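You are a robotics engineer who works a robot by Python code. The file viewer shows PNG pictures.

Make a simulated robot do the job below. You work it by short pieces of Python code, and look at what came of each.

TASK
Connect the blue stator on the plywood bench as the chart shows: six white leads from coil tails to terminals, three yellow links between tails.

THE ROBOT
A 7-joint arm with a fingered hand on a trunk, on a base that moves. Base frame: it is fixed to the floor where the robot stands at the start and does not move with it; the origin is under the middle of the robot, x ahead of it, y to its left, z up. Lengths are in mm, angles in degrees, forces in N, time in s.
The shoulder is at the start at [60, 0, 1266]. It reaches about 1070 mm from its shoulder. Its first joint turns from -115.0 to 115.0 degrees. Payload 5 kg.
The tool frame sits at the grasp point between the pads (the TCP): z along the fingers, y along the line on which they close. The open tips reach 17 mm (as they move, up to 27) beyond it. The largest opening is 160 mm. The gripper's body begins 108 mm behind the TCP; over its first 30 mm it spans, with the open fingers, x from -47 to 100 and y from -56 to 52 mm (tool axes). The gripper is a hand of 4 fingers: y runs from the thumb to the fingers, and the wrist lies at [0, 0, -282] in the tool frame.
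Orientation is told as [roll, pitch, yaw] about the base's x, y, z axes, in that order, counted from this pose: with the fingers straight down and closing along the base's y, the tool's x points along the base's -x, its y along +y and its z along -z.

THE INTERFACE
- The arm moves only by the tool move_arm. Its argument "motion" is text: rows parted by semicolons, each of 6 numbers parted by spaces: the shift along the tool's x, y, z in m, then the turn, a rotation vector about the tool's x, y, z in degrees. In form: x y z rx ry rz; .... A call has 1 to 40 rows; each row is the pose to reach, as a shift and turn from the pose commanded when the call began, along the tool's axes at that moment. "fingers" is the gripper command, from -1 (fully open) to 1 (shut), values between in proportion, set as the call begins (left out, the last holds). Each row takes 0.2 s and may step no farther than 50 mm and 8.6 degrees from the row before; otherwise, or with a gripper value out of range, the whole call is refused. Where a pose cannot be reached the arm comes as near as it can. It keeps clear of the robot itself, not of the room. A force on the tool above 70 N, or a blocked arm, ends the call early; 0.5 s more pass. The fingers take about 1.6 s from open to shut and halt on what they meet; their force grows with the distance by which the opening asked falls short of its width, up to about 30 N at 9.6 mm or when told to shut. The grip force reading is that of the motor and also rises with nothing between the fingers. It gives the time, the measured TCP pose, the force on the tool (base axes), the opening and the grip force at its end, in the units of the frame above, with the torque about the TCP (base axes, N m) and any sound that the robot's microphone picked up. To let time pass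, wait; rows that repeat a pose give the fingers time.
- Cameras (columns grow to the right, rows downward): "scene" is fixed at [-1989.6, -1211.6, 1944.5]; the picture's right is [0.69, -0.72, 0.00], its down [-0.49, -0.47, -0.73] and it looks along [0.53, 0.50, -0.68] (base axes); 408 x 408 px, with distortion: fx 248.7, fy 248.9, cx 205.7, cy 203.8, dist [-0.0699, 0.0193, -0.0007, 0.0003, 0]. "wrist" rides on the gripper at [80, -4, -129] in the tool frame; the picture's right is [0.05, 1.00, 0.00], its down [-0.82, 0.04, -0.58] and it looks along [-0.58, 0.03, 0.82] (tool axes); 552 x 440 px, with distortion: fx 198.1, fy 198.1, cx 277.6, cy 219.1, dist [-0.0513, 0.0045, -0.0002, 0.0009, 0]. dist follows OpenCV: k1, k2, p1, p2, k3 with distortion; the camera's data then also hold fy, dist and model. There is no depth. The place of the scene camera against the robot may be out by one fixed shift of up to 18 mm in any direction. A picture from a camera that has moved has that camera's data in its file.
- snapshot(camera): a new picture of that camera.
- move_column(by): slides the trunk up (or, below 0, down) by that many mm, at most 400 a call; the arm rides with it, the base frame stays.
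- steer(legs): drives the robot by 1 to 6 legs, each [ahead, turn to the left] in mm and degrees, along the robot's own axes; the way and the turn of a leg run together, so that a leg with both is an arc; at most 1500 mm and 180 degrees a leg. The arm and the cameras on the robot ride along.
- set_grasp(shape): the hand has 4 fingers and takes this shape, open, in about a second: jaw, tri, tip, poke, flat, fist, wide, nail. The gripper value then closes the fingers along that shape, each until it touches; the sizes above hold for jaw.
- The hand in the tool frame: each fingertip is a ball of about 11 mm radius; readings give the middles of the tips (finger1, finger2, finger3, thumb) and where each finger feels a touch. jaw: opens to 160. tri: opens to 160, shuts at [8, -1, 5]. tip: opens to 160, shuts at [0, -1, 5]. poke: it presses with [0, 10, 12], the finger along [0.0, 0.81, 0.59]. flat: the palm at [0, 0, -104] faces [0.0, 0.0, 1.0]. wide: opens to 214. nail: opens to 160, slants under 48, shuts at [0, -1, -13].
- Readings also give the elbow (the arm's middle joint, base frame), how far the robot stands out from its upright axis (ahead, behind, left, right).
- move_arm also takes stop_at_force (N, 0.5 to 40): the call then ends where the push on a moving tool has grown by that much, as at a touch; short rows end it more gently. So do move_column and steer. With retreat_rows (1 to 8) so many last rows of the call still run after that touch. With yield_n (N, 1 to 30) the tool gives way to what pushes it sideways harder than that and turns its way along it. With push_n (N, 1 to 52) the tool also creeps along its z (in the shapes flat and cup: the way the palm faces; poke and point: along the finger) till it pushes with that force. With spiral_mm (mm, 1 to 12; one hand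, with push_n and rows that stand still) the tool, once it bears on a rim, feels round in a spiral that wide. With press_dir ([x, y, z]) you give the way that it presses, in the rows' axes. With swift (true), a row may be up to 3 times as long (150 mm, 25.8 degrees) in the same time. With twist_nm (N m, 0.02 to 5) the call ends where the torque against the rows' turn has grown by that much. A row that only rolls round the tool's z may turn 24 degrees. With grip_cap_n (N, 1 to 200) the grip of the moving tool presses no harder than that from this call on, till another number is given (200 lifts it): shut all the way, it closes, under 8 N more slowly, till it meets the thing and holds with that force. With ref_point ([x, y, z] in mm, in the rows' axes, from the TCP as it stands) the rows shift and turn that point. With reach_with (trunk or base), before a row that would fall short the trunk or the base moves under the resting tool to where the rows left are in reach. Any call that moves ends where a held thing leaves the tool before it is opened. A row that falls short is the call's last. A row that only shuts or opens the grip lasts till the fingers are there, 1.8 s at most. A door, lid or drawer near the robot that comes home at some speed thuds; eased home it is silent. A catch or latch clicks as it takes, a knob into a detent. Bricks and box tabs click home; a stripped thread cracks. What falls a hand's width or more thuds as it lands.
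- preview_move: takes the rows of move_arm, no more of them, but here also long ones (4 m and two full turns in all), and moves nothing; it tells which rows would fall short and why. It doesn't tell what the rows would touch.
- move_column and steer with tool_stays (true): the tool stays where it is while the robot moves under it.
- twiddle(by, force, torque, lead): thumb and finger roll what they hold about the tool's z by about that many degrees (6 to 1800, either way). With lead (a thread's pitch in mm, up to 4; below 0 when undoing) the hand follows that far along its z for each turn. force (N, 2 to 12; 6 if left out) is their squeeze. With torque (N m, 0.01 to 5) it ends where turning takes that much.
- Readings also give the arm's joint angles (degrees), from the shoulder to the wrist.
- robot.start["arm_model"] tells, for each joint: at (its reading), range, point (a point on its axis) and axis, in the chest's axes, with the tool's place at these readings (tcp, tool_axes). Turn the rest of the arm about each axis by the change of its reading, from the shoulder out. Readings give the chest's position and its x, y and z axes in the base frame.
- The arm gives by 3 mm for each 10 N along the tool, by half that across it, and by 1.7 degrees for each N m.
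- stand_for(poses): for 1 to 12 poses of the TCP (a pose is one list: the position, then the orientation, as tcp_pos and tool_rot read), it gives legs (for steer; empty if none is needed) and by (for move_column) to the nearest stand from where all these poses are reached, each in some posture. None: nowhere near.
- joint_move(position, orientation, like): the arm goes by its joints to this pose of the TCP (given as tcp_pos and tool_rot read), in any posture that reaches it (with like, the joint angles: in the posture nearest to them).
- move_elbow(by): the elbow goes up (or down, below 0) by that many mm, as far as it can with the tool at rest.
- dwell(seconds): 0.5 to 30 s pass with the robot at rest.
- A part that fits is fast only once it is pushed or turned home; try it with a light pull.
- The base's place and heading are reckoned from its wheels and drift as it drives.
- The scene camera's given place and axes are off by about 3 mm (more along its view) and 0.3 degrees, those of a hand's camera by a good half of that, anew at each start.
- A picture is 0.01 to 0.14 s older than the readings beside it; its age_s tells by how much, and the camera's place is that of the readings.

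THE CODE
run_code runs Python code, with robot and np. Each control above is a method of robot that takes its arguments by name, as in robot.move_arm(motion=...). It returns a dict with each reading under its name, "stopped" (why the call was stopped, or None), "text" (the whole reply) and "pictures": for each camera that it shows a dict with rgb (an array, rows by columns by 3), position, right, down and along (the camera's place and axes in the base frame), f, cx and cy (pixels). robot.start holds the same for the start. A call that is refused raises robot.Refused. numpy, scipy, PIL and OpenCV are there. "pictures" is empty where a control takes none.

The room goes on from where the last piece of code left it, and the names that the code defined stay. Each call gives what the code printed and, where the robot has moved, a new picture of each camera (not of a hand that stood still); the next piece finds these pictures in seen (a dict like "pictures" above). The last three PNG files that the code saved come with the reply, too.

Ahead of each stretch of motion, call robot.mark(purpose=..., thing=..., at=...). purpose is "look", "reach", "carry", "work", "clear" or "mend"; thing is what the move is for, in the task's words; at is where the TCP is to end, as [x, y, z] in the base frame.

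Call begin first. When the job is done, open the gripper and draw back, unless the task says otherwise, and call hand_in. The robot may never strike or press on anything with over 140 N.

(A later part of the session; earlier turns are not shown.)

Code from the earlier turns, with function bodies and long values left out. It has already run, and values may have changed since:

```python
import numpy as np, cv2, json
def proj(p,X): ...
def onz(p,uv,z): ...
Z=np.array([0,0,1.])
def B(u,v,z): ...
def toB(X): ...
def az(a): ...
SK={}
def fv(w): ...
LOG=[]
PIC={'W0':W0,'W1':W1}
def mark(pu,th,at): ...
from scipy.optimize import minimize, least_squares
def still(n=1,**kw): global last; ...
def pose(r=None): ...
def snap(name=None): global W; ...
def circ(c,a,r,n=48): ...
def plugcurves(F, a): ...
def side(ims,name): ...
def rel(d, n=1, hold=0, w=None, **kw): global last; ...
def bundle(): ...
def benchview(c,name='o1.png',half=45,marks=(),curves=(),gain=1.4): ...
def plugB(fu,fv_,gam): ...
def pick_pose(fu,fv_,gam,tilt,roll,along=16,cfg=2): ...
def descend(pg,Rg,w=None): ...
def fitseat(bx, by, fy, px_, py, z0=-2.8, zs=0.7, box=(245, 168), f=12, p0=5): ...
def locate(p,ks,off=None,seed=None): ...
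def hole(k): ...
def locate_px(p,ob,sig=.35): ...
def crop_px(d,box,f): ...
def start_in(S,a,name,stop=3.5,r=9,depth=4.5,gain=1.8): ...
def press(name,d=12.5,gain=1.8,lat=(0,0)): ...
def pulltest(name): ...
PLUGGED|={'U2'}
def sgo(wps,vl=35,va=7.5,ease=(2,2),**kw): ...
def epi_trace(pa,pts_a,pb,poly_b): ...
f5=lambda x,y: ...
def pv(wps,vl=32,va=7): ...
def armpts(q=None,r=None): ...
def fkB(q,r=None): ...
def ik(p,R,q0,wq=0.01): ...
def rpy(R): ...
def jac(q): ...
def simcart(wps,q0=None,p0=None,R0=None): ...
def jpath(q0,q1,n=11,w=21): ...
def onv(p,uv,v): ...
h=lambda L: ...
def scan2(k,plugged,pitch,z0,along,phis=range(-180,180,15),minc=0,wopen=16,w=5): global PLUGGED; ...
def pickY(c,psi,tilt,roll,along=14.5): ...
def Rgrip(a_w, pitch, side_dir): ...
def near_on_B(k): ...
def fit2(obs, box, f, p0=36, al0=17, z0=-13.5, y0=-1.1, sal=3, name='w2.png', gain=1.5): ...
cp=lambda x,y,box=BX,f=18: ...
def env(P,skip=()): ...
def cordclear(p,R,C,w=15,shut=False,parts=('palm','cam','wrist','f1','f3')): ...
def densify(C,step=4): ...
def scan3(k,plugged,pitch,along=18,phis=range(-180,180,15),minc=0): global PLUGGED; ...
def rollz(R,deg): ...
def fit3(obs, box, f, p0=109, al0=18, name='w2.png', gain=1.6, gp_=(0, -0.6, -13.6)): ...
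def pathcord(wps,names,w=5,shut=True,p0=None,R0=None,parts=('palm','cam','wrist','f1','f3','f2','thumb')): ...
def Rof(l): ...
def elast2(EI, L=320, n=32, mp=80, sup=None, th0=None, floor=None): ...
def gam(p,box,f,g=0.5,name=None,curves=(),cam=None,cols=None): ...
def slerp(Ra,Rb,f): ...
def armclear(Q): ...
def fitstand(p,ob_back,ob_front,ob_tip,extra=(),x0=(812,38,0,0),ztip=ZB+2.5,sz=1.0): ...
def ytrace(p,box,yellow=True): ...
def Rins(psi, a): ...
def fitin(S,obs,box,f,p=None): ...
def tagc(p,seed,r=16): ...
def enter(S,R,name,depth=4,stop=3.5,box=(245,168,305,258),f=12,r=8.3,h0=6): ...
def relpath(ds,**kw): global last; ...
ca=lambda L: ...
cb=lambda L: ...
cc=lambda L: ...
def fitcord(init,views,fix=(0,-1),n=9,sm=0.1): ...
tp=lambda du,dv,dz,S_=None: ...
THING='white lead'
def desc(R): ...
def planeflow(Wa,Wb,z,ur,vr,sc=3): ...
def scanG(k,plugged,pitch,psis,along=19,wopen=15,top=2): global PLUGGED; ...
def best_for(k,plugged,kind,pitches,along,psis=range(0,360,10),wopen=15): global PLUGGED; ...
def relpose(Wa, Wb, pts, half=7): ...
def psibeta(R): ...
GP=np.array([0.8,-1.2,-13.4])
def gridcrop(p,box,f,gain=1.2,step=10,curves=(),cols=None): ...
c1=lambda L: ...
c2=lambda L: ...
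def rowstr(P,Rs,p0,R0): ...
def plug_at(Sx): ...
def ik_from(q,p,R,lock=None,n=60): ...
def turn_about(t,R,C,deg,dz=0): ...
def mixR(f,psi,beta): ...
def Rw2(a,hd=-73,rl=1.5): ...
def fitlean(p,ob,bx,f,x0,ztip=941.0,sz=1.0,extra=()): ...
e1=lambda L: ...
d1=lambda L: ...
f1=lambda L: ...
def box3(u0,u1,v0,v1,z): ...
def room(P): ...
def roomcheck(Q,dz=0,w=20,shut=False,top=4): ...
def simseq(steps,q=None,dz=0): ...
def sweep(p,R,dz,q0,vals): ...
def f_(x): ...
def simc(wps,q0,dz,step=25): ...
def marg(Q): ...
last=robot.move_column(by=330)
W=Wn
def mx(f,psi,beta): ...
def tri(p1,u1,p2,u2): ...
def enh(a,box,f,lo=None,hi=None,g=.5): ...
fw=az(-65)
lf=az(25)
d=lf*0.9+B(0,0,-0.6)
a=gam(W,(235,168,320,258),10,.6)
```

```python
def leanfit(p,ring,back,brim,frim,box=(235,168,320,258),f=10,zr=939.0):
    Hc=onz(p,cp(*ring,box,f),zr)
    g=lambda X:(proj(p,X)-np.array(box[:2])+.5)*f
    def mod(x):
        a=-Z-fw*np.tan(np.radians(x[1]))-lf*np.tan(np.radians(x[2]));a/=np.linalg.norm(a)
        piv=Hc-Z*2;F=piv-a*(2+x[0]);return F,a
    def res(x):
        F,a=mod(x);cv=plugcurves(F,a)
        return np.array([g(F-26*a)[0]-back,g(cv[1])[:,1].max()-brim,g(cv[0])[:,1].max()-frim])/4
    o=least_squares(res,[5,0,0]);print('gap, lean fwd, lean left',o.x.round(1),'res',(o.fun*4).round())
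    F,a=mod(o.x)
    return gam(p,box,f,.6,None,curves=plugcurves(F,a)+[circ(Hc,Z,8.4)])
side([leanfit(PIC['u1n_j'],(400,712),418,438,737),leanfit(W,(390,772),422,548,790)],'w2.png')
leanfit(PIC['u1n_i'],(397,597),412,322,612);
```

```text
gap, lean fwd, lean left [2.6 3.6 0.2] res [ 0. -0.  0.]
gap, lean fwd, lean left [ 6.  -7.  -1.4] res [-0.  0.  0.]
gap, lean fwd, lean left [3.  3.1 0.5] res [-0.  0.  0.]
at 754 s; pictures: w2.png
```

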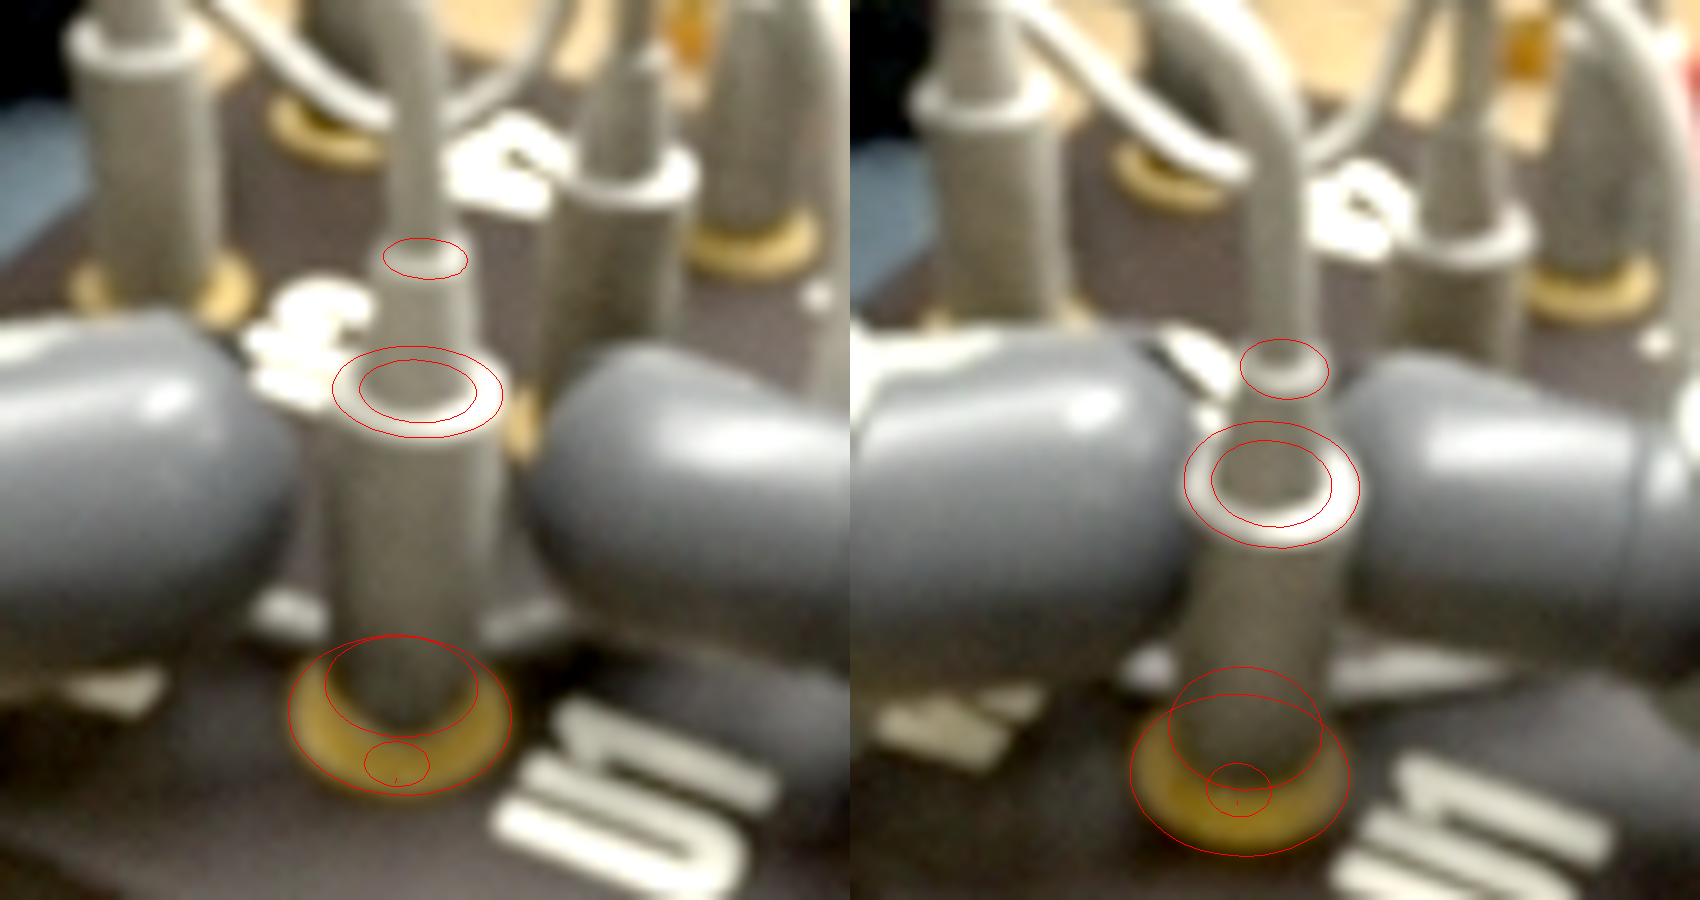

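```python
mark('work',THING,pose()[0]+fw*2.8+[0,0,-6])
d=fw*2.8+lf*0.65
relpath([d*.5,d,d])
snap('u1n_l2')
print(last.get('touch'),toB(np.array(last['contact_force'])).round(1))
gam(W,(235,168,320,258),10,.6,'w2.png')
```

```text
t 754.7 tcpB [646.6 -66.5 962.7] rot [2.4, 85.6, 87.9] F [1.  1.  1.1] w 5.9 g 24.3 stop None
  q [-5.1, 83.0, 13.2, 95.6, 113.7, -120.6, 125.6] tips [-0.2, 11.4, -13.2] [0.3, -14.8, -15.1]
   ['touch: [-, [-1.1, 4.9, -15.8], -, [0.0, -5.0, -16.9]]']
  snap u1n_l2 tcp [646.1 -64.8 961.7]
[None, [-1.1, 4.9, -15.8], None, [0.0, -5.0, -16.9]] [1.  1.  1.1]
at 755 s; pictures: scene, wrist, w2.png
```

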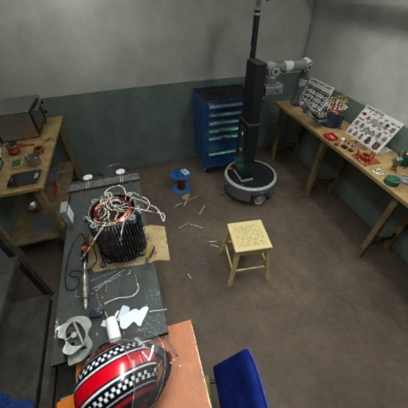

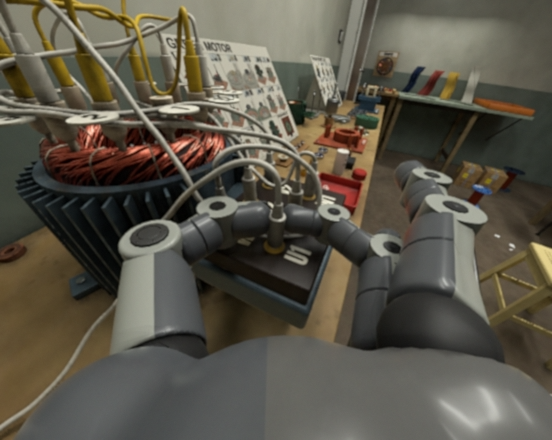

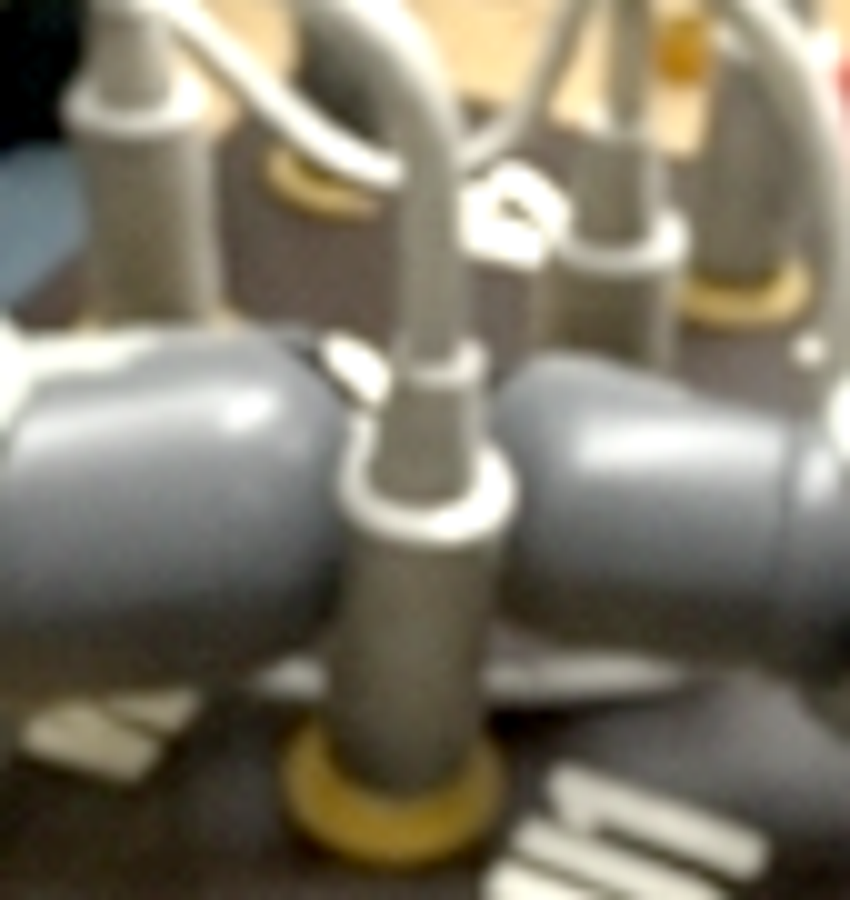

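```python
leanfit(W,(394,783),427,547,800).save('w2.png')
print(last['mean force'] if 'mean force' in last else None, np.array(last['contact_force'])@fw,np.array(last['contact_force'])@lf)
```

```text
gap, lean fwd, lean left [ 5.5 -4.4 -1.4] res [ 0. -0. -0.]
None -0.5086096675122341 1.3643006289352413
at 755 s; pictures: w2.png
```

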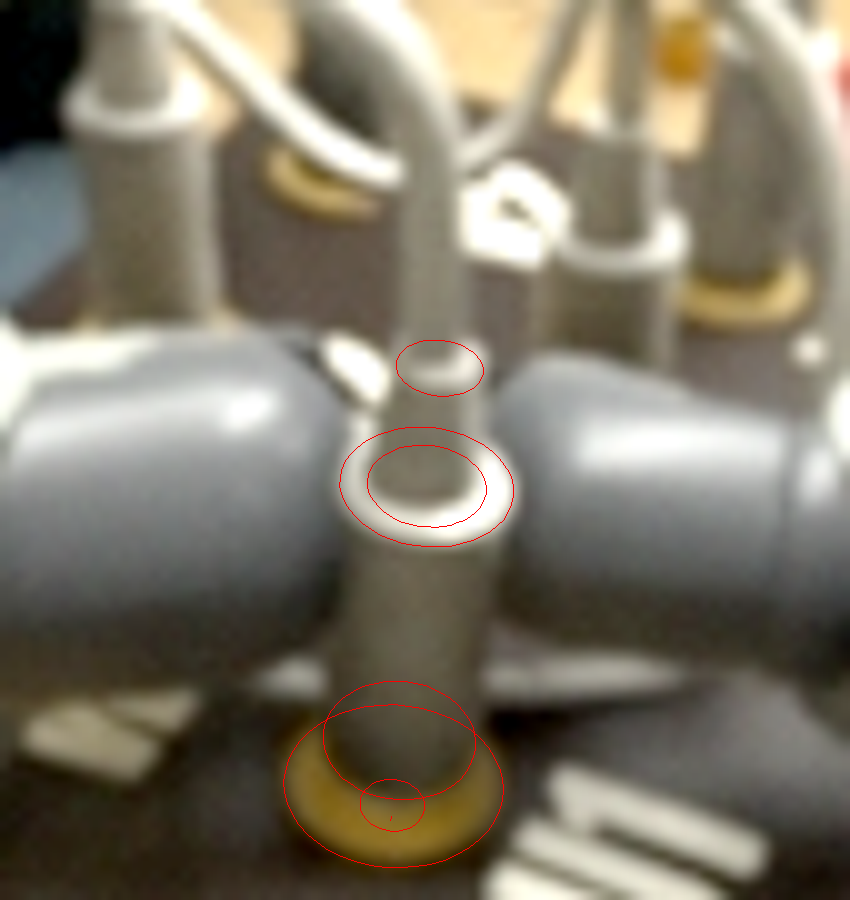

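```python
d=fw*1.6+lf*0.45
relpath([d,d+B(0,0,-1.2),d+B(0,0,-2.6),d+B(0,0,-4),d+B(0,0,-5.4),d+B(0,0,-6.8),d+B(0,0,-8.2),d+B(0,0,-8.2),d+B(0,0,-8.2)],stop_at_force=16)
snap('u1n_m')
print(last.get('touch'),toB(np.array(last['contact_force'])).round(1))
gam(W,(235,168,320,258),10,.6,'w2.png')
```

```text
t 757.0 tcpB [652.6 -70.2 957.1] rot [-1.1, 85.5, 84.6] F [ 3.4 -2.9  8.2] w 0.0 g 23.9 stop None
  q [-4.2, 84.4, 13.5, 94.0, 112.2, -120.9, 125.4] tips [0.4, 5.6, -13.3] [-0.3, -9.8, -14.7]
   ['mean force: [1.98, -4.23, 8.41]', 'touch: [-, -, -, [-1.2, -36.9, -7.3]]']
  snap u1n_m tcp [650.7 -69.3 956.7]
[None, None, None, [-1.2, -36.9, -7.3]] [ 3.4 -2.9  8.2]
at 757 s; pictures: scene, wrist, w2.png
```

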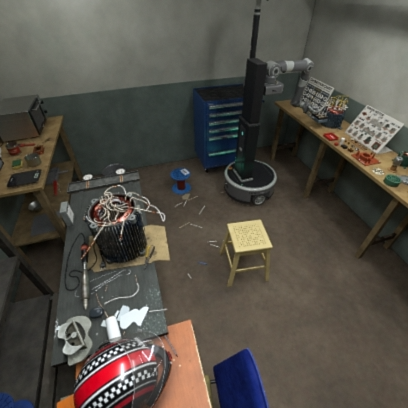

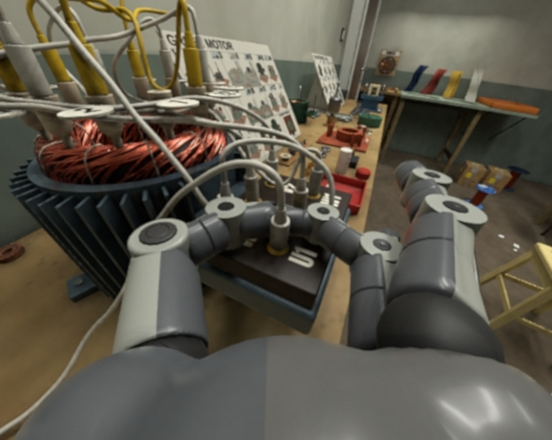

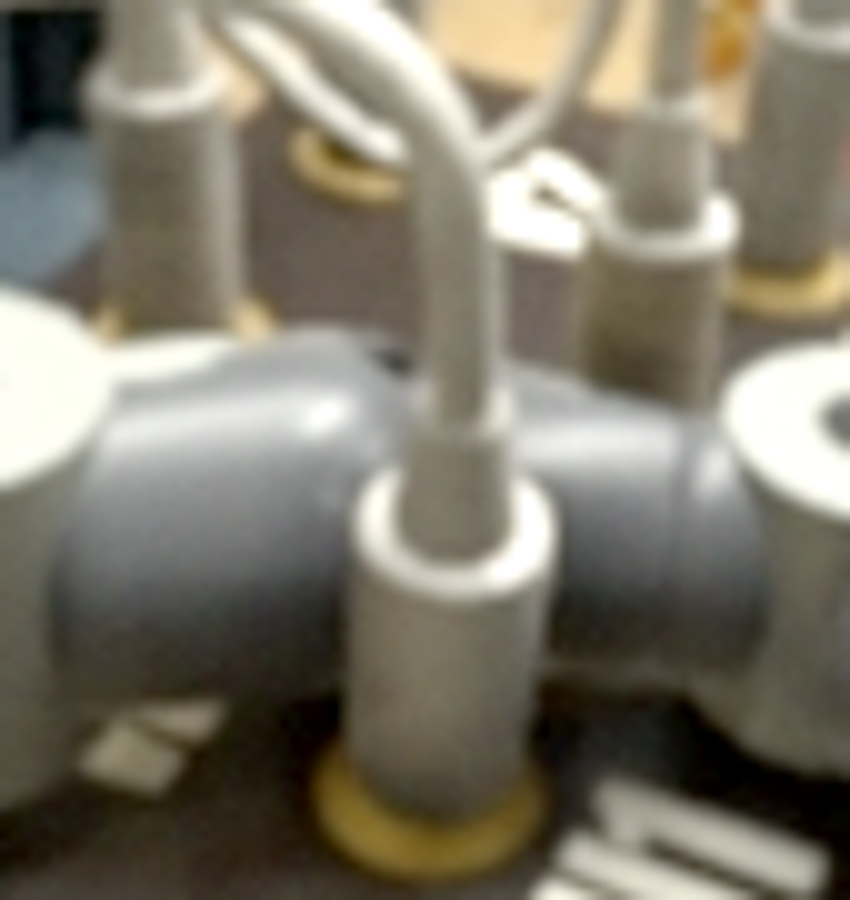

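```python
leanfit(W,(430,798),455,600,822).save('w2.png')
t,R=pose()
for k in ['U1','W2','V1']: print(k,((SK[k]+[0,0,16]-t)@R).round(1))
print(last['torque'],last['fingertips'])
enh(W['rgb'],(150,130,400,300),6,5,220,.8).save('o2.png')
```

```text
gap, lean fwd, lean left [  7.5 -12.5   0.2] res [ 0. -0. -0.]
U1 [ -1.1   0.7 -21.5]
W2 [  0.4 -39.8  -2.3]
V1 [ 1.7 17.9 14.5]
[0.16, -0.12, 0.1] [[29.9, 95.3, 3.9], [0.4, 5.6, -13.3], [-30.8, 99.2, 2.3], [-0.3, -9.8, -14.7]]
at 757 s; pictures: w2.png, o2.png
```

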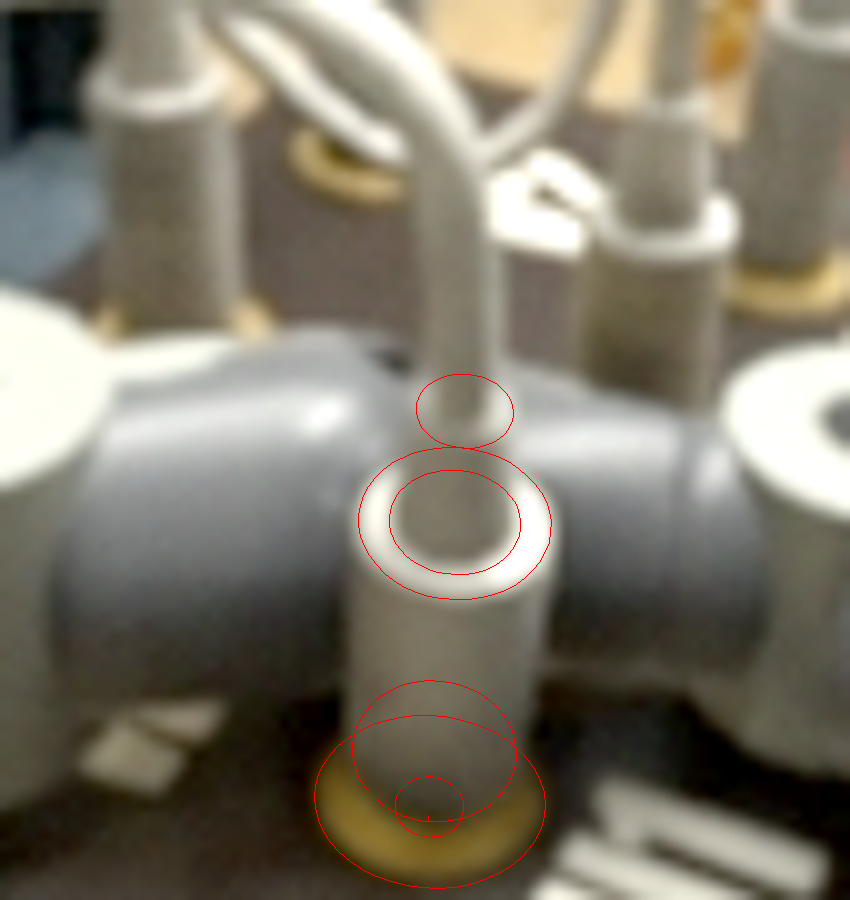

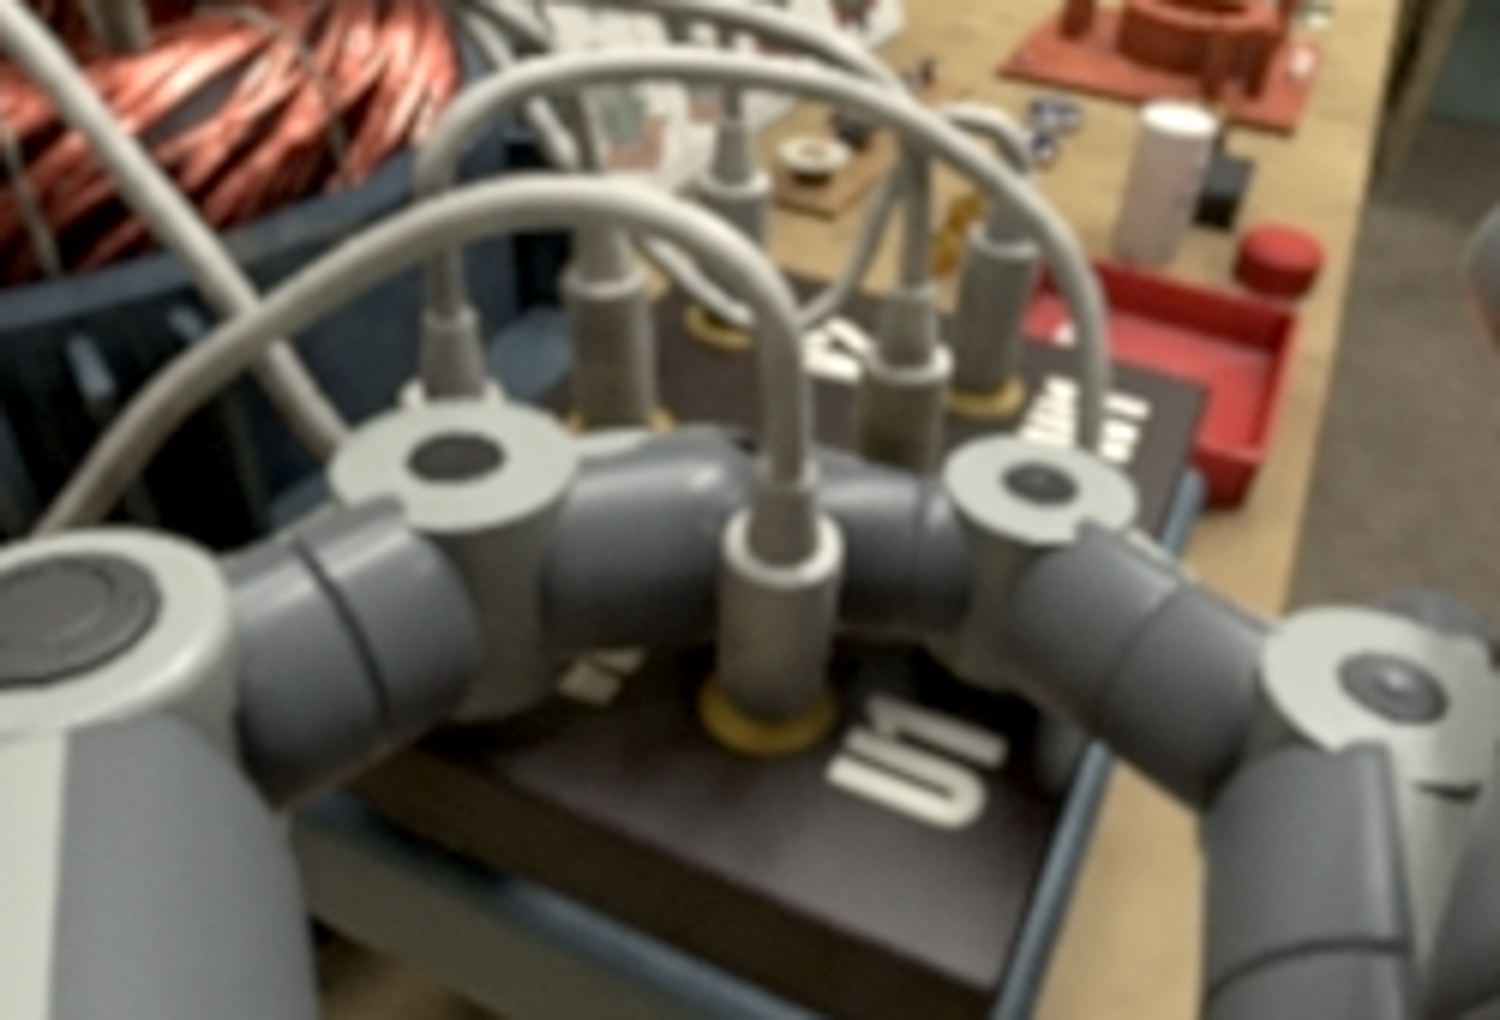

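```python
for r in LOG:
    if 509<r['time']<517: print(r['time'],r['contact_force'],[l for l in r['text'].split('\n') if 'heard' in l])
mark('mend',THING,pose()[0]-fw*8+[0,0,4])
relpath([-lf*.5,-lf*1,-lf*1.2-fw*1+B(0,0,1.5),-lf*1.2-fw*4+B(0,0,4),-lf*1.2-fw*8+B(0,0,6)],fingers=fv(17))
snap('u1n_n')
print(last.get('touch'),toB(np.array(last['contact_force'])).round(1))
gam(W,(235,168,320,258),10,.6,'w2.png')
```

```text
510.0 [0.1, -0.4, -0.4] []
511.3 [-0.5, 0.9, -0.2] []
513.2 [0.5, 0.5, 0.2] []
515.2 [-0.6, 1.2, 0.3] ['heard: snap']
516.8 [-0.6, 0.4, 0.0] []
t 759.9 tcpB [645.7 -62.5 960.7] rot [1.1, 85.5, 86.8] F [-0.4  1.4  0.2] w 16.0 g 0.0 stop None
  q [-5.6, 83.7, 13.3, 95.1, 114.1, -120.9, 126.1] tips [-0.7, 19.3, -11.6] [0.6, -21.1, -14.1]
   []
  snap u1n_n tcp [642.9 -61.9 960. ]
None [-0.4  1.4  0.2]
at 760 s; pictures: scene, wrist, w2.png
```

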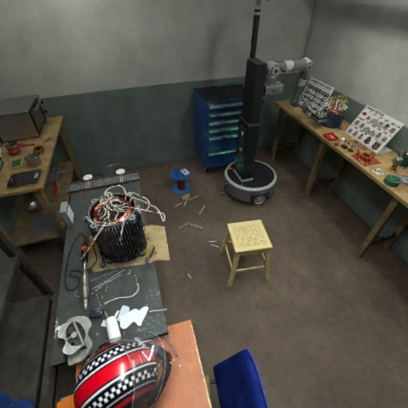

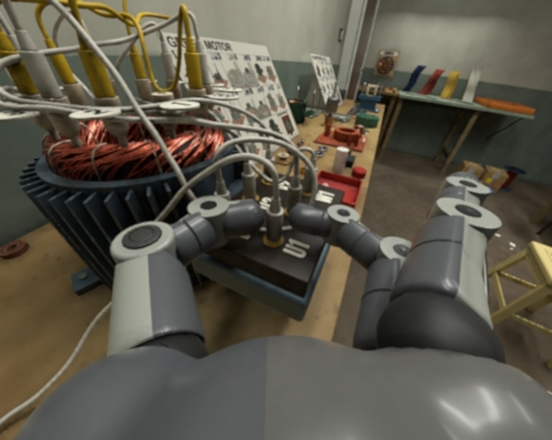

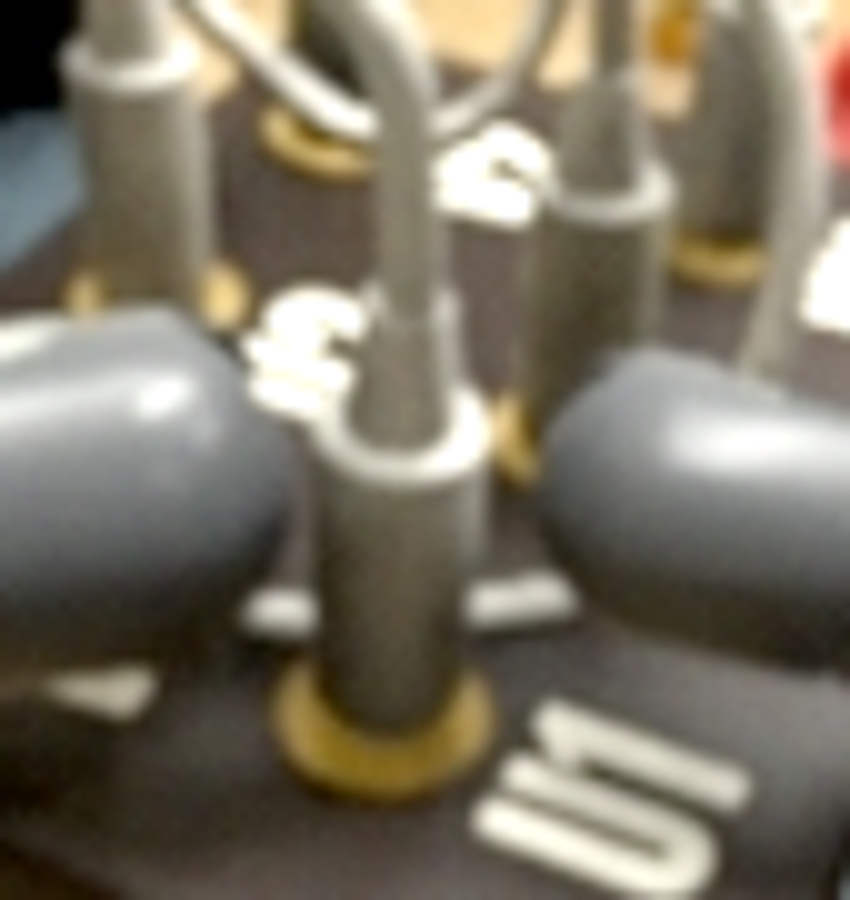

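```python
def leanfit2(p,ring,back,brim,frim,box=(235,168,320,258),f=10,zr=939.0):
    Hc=onz(p,cp(*ring,box,f),zr)
    g=lambda X:(proj(p,X)-np.array(box[:2])+.5)*f
    def mod(x):
        a=-Z-fw*np.tan(np.radians(x[1]))-lf*np.tan(np.radians(x[2]));a/=np.linalg.norm(a)
        piv=Hc-Z*2;F=piv-a*(2+x[0]);return F,a
    def res(x):
        F,a=mod(x);cv=plugcurves(F,a)
        return np.array([g(F-26*a)[0]-back,g(cv[1])[:,1].max()-brim,g(cv[0])[:,1].max()-frim])/4
    o=least_squares(res,[5,0,0]);F,a=mod(o.x);t,R=p['tcp']
    Ft=(F-t)@R;at=a@R;s=-Ft[0]/at[0]
    print('gap, lean fwd, lean left',o.x.round(1),'axis at x=0 (tool)',(Ft+at*s).round(1),'along',round(-s,1),'hole tool',((Hc-t)@R).round(1))
    return gam(p,box,f,.6,None,curves=plugcurves(F,a)+[circ(Hc,Z,8.4)])
leanfit2(PIC['u1n_j'],(400,712),418,438,737);leanfit2(PIC['u1n_k'],(390,772),422,548,790);leanfit2(PIC['u1n_l2'],(394,783),427,547,800)
leanfit2(W,(384,715),402,487,742).save('w2.png')
```

```text
gap, lean fwd, lean left [2.6 3.6 0.2] axis at x=0 (tool) [  0.   -1.5 -14.4] along 15.4 hole tool [-17.9  -1.4 -14.3]
gap, lean fwd, lean left [ 6.  -7.  -1.4] axis at x=0 (tool) [  0.   -1.3 -20. ] along 17.8 hole tool [-23.3  -2.  -15.2]
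gap, lean fwd, lean left [ 5.5 -4.4 -1.4] axis at x=0 (tool) [  0.   -0.9 -19.5] along 18.7 hole tool [-23.9  -1.6 -15.7]
gap, lean fwd, lean left [ 3.7 -3.8 -0.2] axis at x=0 (tool) [  0.   -2.4 -13.6] along 18.4 hole tool [-21.8  -2.6 -10.2]
at 760 s; pictures: w2.png
```

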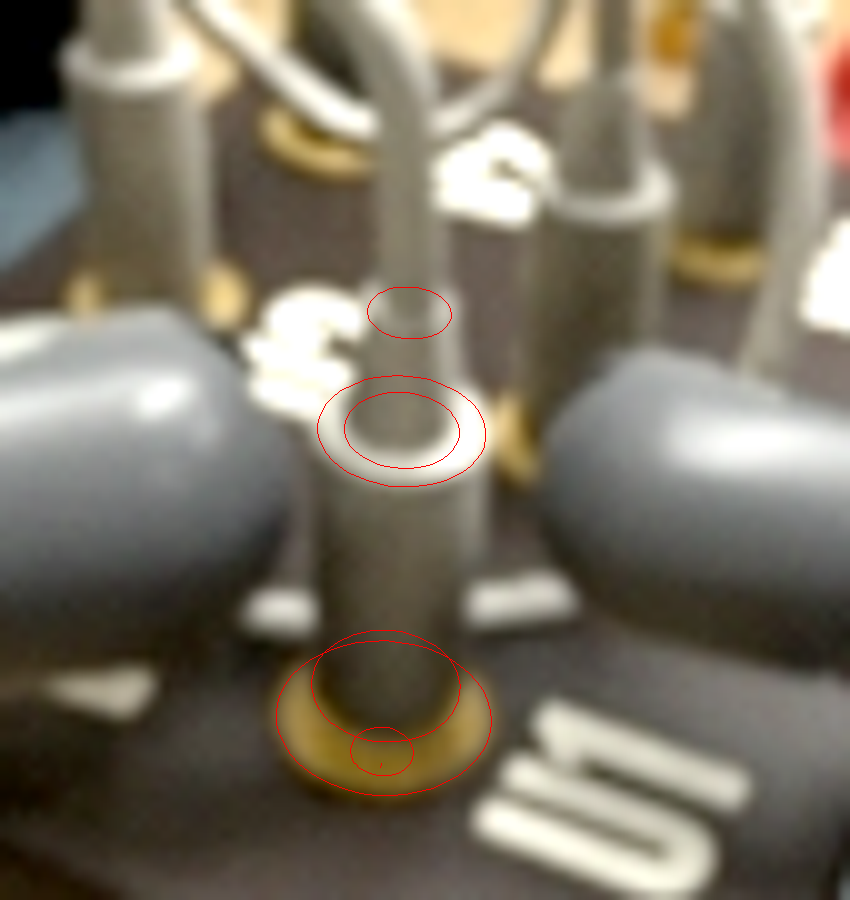

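```python
print(GP)
d=-fw*1.9+lf*1.9+B(0,0,-0.8)
mark('mend',THING,pose()[0]+d)
relpath([d,d])
snap('u1n_o0')
a=gam(W,(235,168,320,258),10,.6)
still(3,fingers=1,grip_cap_n=24)
snap('u1n_o')
print(last.get('touch'),last['fingertips'],toB(np.array(last['mean force'])).round(1))
side([a,gam(W,(235,168,320,258),10,.6)],'w2.png')
```

```text
[  0.8  -1.2 -13.4]
t 760.3 tcpB [644.6 -60.5 961.1] rot [1.8, 85.7, 87.4] F [ 0.1 -0.2 -0.7] w 16.7 g 0.1 stop None
  q [-5.8, 83.8, 13.3, 94.8, 114.4, -120.9, 126.0] tips [-0.7, 19.3, -11.6] [0.6, -21.1, -14.1]
   []
  snap u1n_o0 tcp [644.5 -58.5 958.6]
t 761.6 tcpB [645.7 -61.4 960. ] rot [1.8, 85.7, 87.4] F [ 1. -2.  0.] w 7.0 g 24.4 stop None
  q [-5.8, 83.8, 13.3, 94.8, 114.3, -120.9, 125.9] tips [0.0, 13.1, -13.2] [-0.2, -15.6, -14.7]
   ['touch: [-, [-0.2, 6.3, -13.4], -, [-0.3, -5.8, -13.9]]']
  snap u1n_o tcp [645.1 -60.8 959.3]
[None, [-0.2, 6.3, -13.4], None, [-0.3, -5.8, -13.9]] [[30.0, 109.7, -2.2], [0.0, 13.1, -13.2], [-29.7, 111.4, -4.1], [-0.2, -15.6, -14.7]] [ 0.4 -0.7 -0. ]
at 762 s; pictures: scene, wrist, w2.png
```

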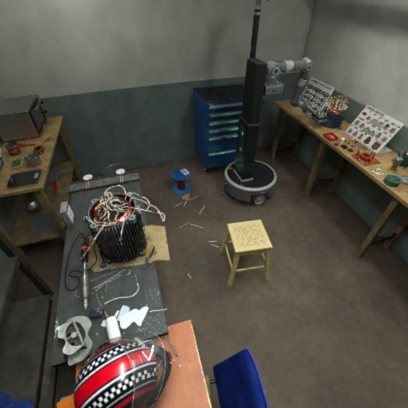

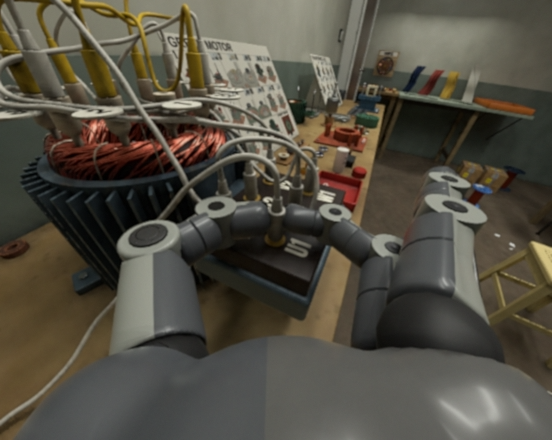

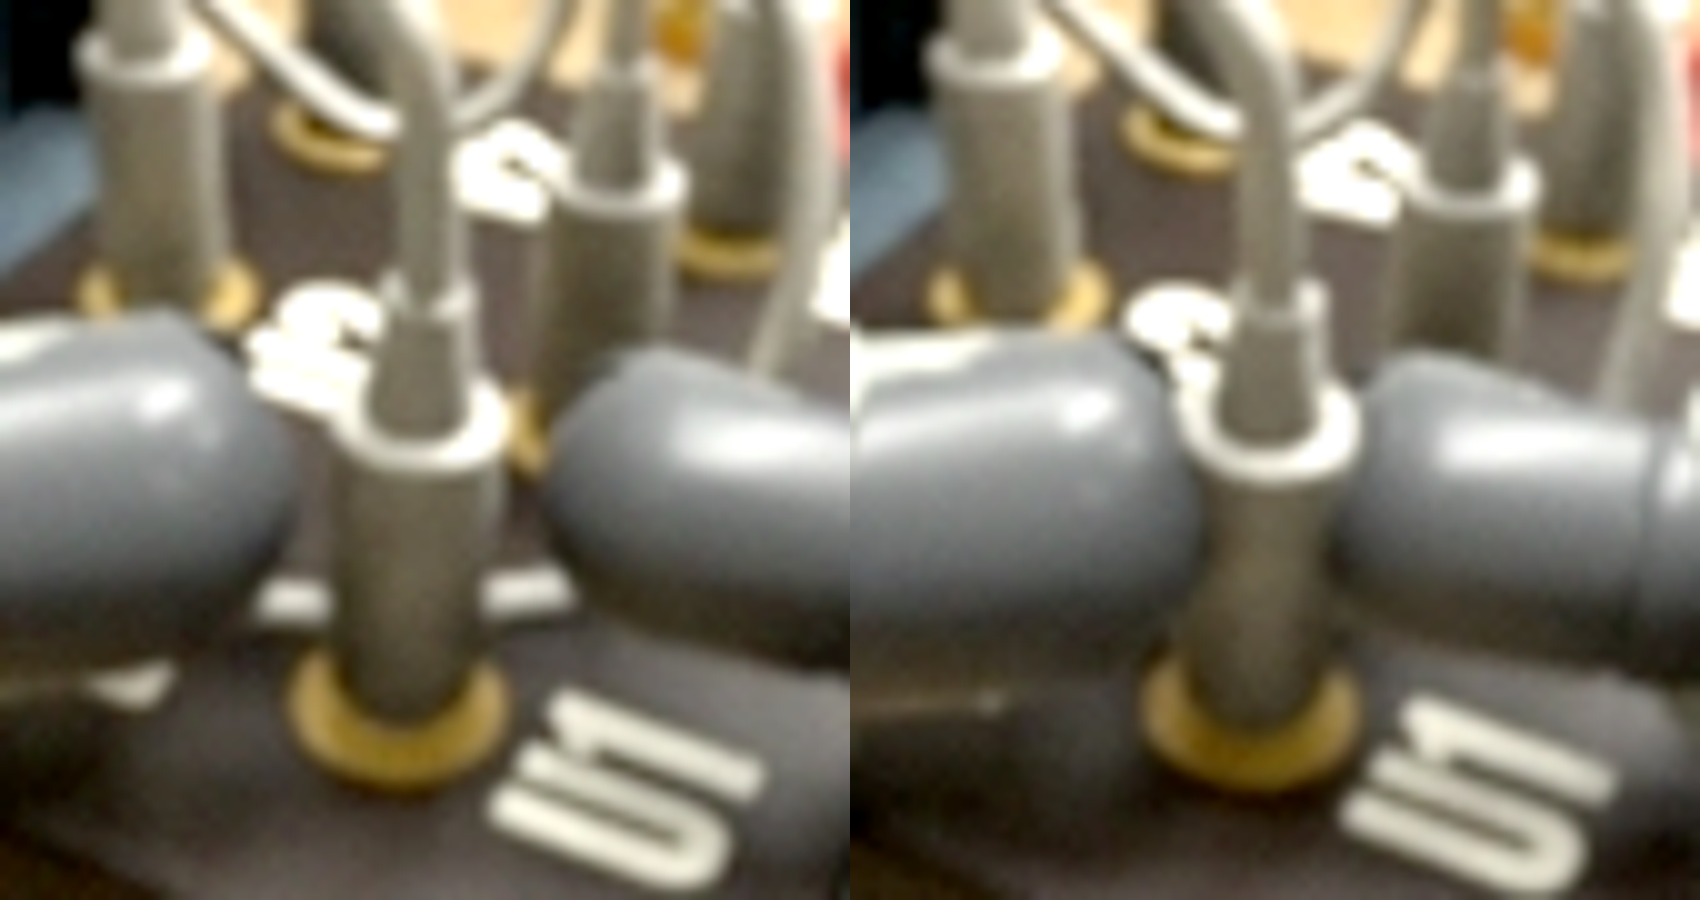

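```python
leanfit2(W,(402,709),420,482,735)
mark('work',THING,pose()[0]+[0,0,-4])
d=fw*1.5
relpath([d,d+B(0,0,-1.2),d+B(0,0,-2.5),d+B(0,0,-3.8),d+B(0,0,-5.1),d+B(0,0,-6.4),d+B(0,0,-6.4),d+B(0,0,-6.4)],stop_at_force=16)
snap('u1n_p')
print(last.get('touch'),toB(np.array(last['contact_force'])).round(1))
gam(W,(235,168,320,258),10,.6,'w2.png')
```

```text
gap, lean fwd, lean left [ 4.  -4.8  0.2] axis at x=0 (tool) [  0.   -1.2 -13.8] along 17.5 hole tool [-21.2  -1.2 -10.2]
t 763.4 tcpB [646.4 -62.5 956.5] rot [1.7, 85.6, 87.4] F [-1.9 -1.1 10.3] w 6.3 g 23.4 stop None
  q [-5.7, 84.4, 13.2, 94.0, 113.7, -120.5, 125.5] tips [-0.1, 12.8, -12.0] [0.2, -14.4, -14.7]
   ['mean force: [-1.78, -0.1, 10.13]', 'touch: [-, [-0.6, 5.7, -12.9], -, [-0.1, -5.1, -13.3]]', 'heard: snap']
  snap u1n_p tcp [645.9 -61.5 955.8]
[None, [-0.6, 5.7, -12.9], None, [-0.1, -5.1, -13.3]] [-1.9 -1.1 10.3]
at 763 s; pictures: scene, wrist, w2.png
```

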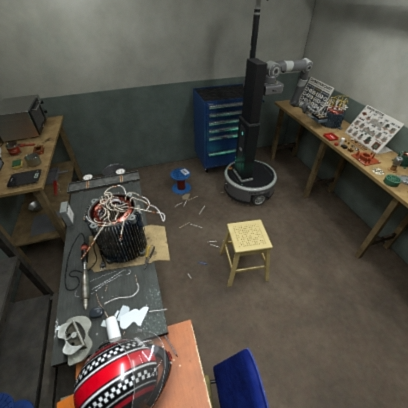

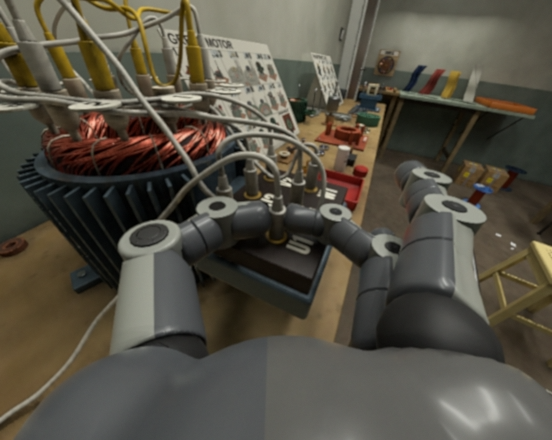

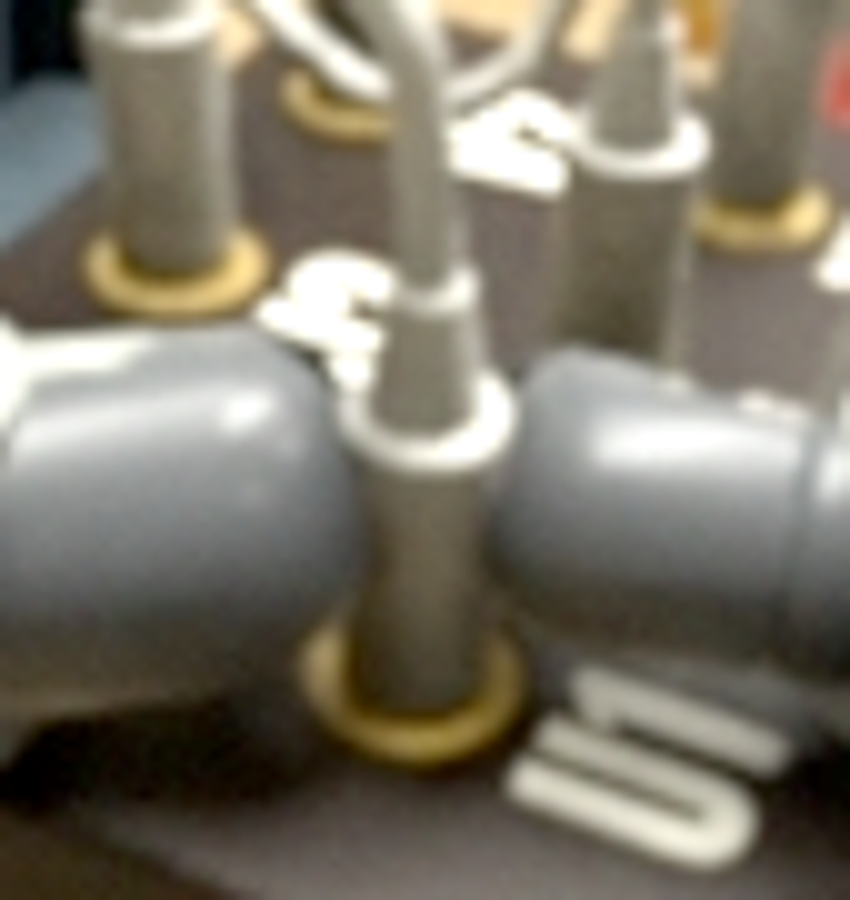

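```python
leanfit2(W,(412,672),428,475,724)
rel(B(0,0,5.0)-lf*0.3,2,hold=2)
snap('u1n_q')
fz=last['mean force'][2];print(fz)
a=gam(W,(235,168,320,258),10,.6)
if fz<-2.0:
    PLUGGED.add('U1')
    t,R=pose();b=-fw
    mark('clear',THING,t+b*65+[0,0,12])
    relpath([B(0,0,-1.3),B(0,0,-1.3),B(0,0,-1)+b*1.5,b*7,b*16+B(0,0,1),b*30+B(0,0,4),b*48+B(0,0,8),b*65+B(0,0,12)],fingers=fv(17),stop_at_force=10)
    snap('u1n_r')
    gam(W,(150,70,380,300),5,.8,'o1.png')
a.save('w2.png')
```

```text
gap, lean fwd, lean left [ 1.  -5.7  0.4] axis at x=0 (tool) [  0.   -0.7 -13.3] along 16.9 hole tool [-17.6  -0.6  -9.9]
t 764.3 tcpB [644.5 -61.6 956.3] rot [1.7, 85.5, 87.1] F [ 1.1 -0.1 -0.9] w 6.0 g 23.5 stop None
  q [-6.0, 84.2, 13.0, 94.4, 114.1, -120.4, 125.8] tips [-0.1, 12.8, -12.0] [0.2, -14.4, -14.7]
   ['mean force: [0.37, -1.38, -0.32]', 'touch: [-, [0.5, 6.2, -12.8], -, [-0.6, -5.7, -14.3]]']
  snap u1n_q tcp [645.5 -60.8 955.7]
-0.32
at 764 s; pictures: scene, wrist, w2.png
```

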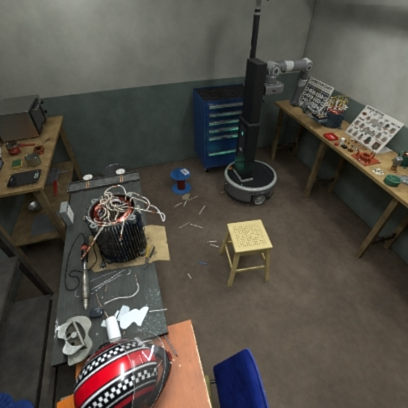

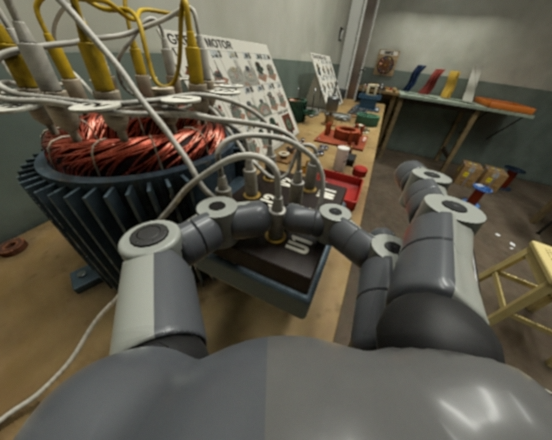

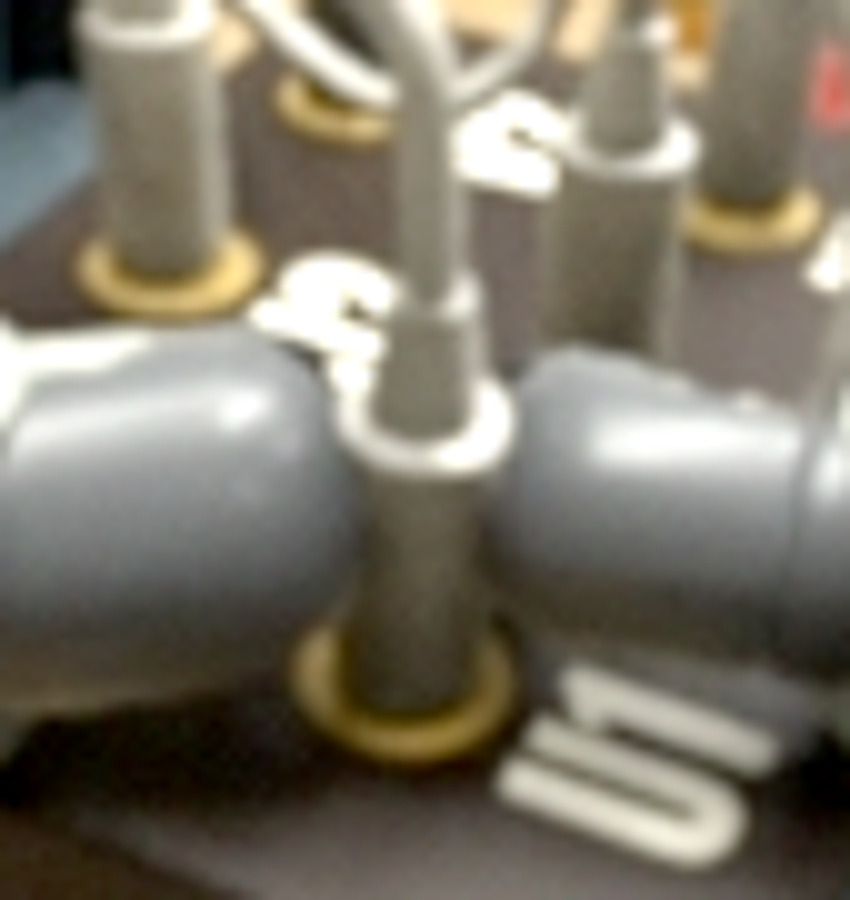

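```python
rel(B(0,0,1.4),1,hold=2)
snap('u1n_q2')
fz=last['mean force'][2];print(fz)
a=gam(W,(235,168,320,258),10,.6)
if fz<-2.5:
    PLUGGED.add('U1')
    t,R=pose();b=-fw
    mark('clear',THING,t+b*65+[0,0,12])
    relpath([B(0,0,-1.3),B(0,0,-1.3),B(0,0,-1)+b*1.5,b*7,b*16+B(0,0,1),b*30+B(0,0,4),b*48+B(0,0,8),b*65+B(0,0,12)],fingers=fv(17),stop_at_force=10)
    snap('u1n_r')
    gam(W,(150,70,380,300),5,.8,'o1.png')
a.save('w2.png')
```

```text
t 765.1 tcpB [646.7 -62.3 956.7] rot [1.9, 85.8, 87.4] F [ 1.   0.1 -2.7] w 5.9 g 24.0 stop None
  q [-5.8, 84.2, 13.2, 94.4, 114.3, -121.0, 126.1] tips [-0.1, 12.8, -12.0] [0.2, -14.4, -14.7]
   ['mean force: [1.04, -0.85, -1.69]', 'touch: [-, [-0.2, 6.0, -12.9], -, [-0.5, -6.0, -13.7]]']
  snap u1n_q2 tcp [644.9 -59.7 956.6]
-1.69
at 765 s; pictures: scene, wrist, w2.png
```

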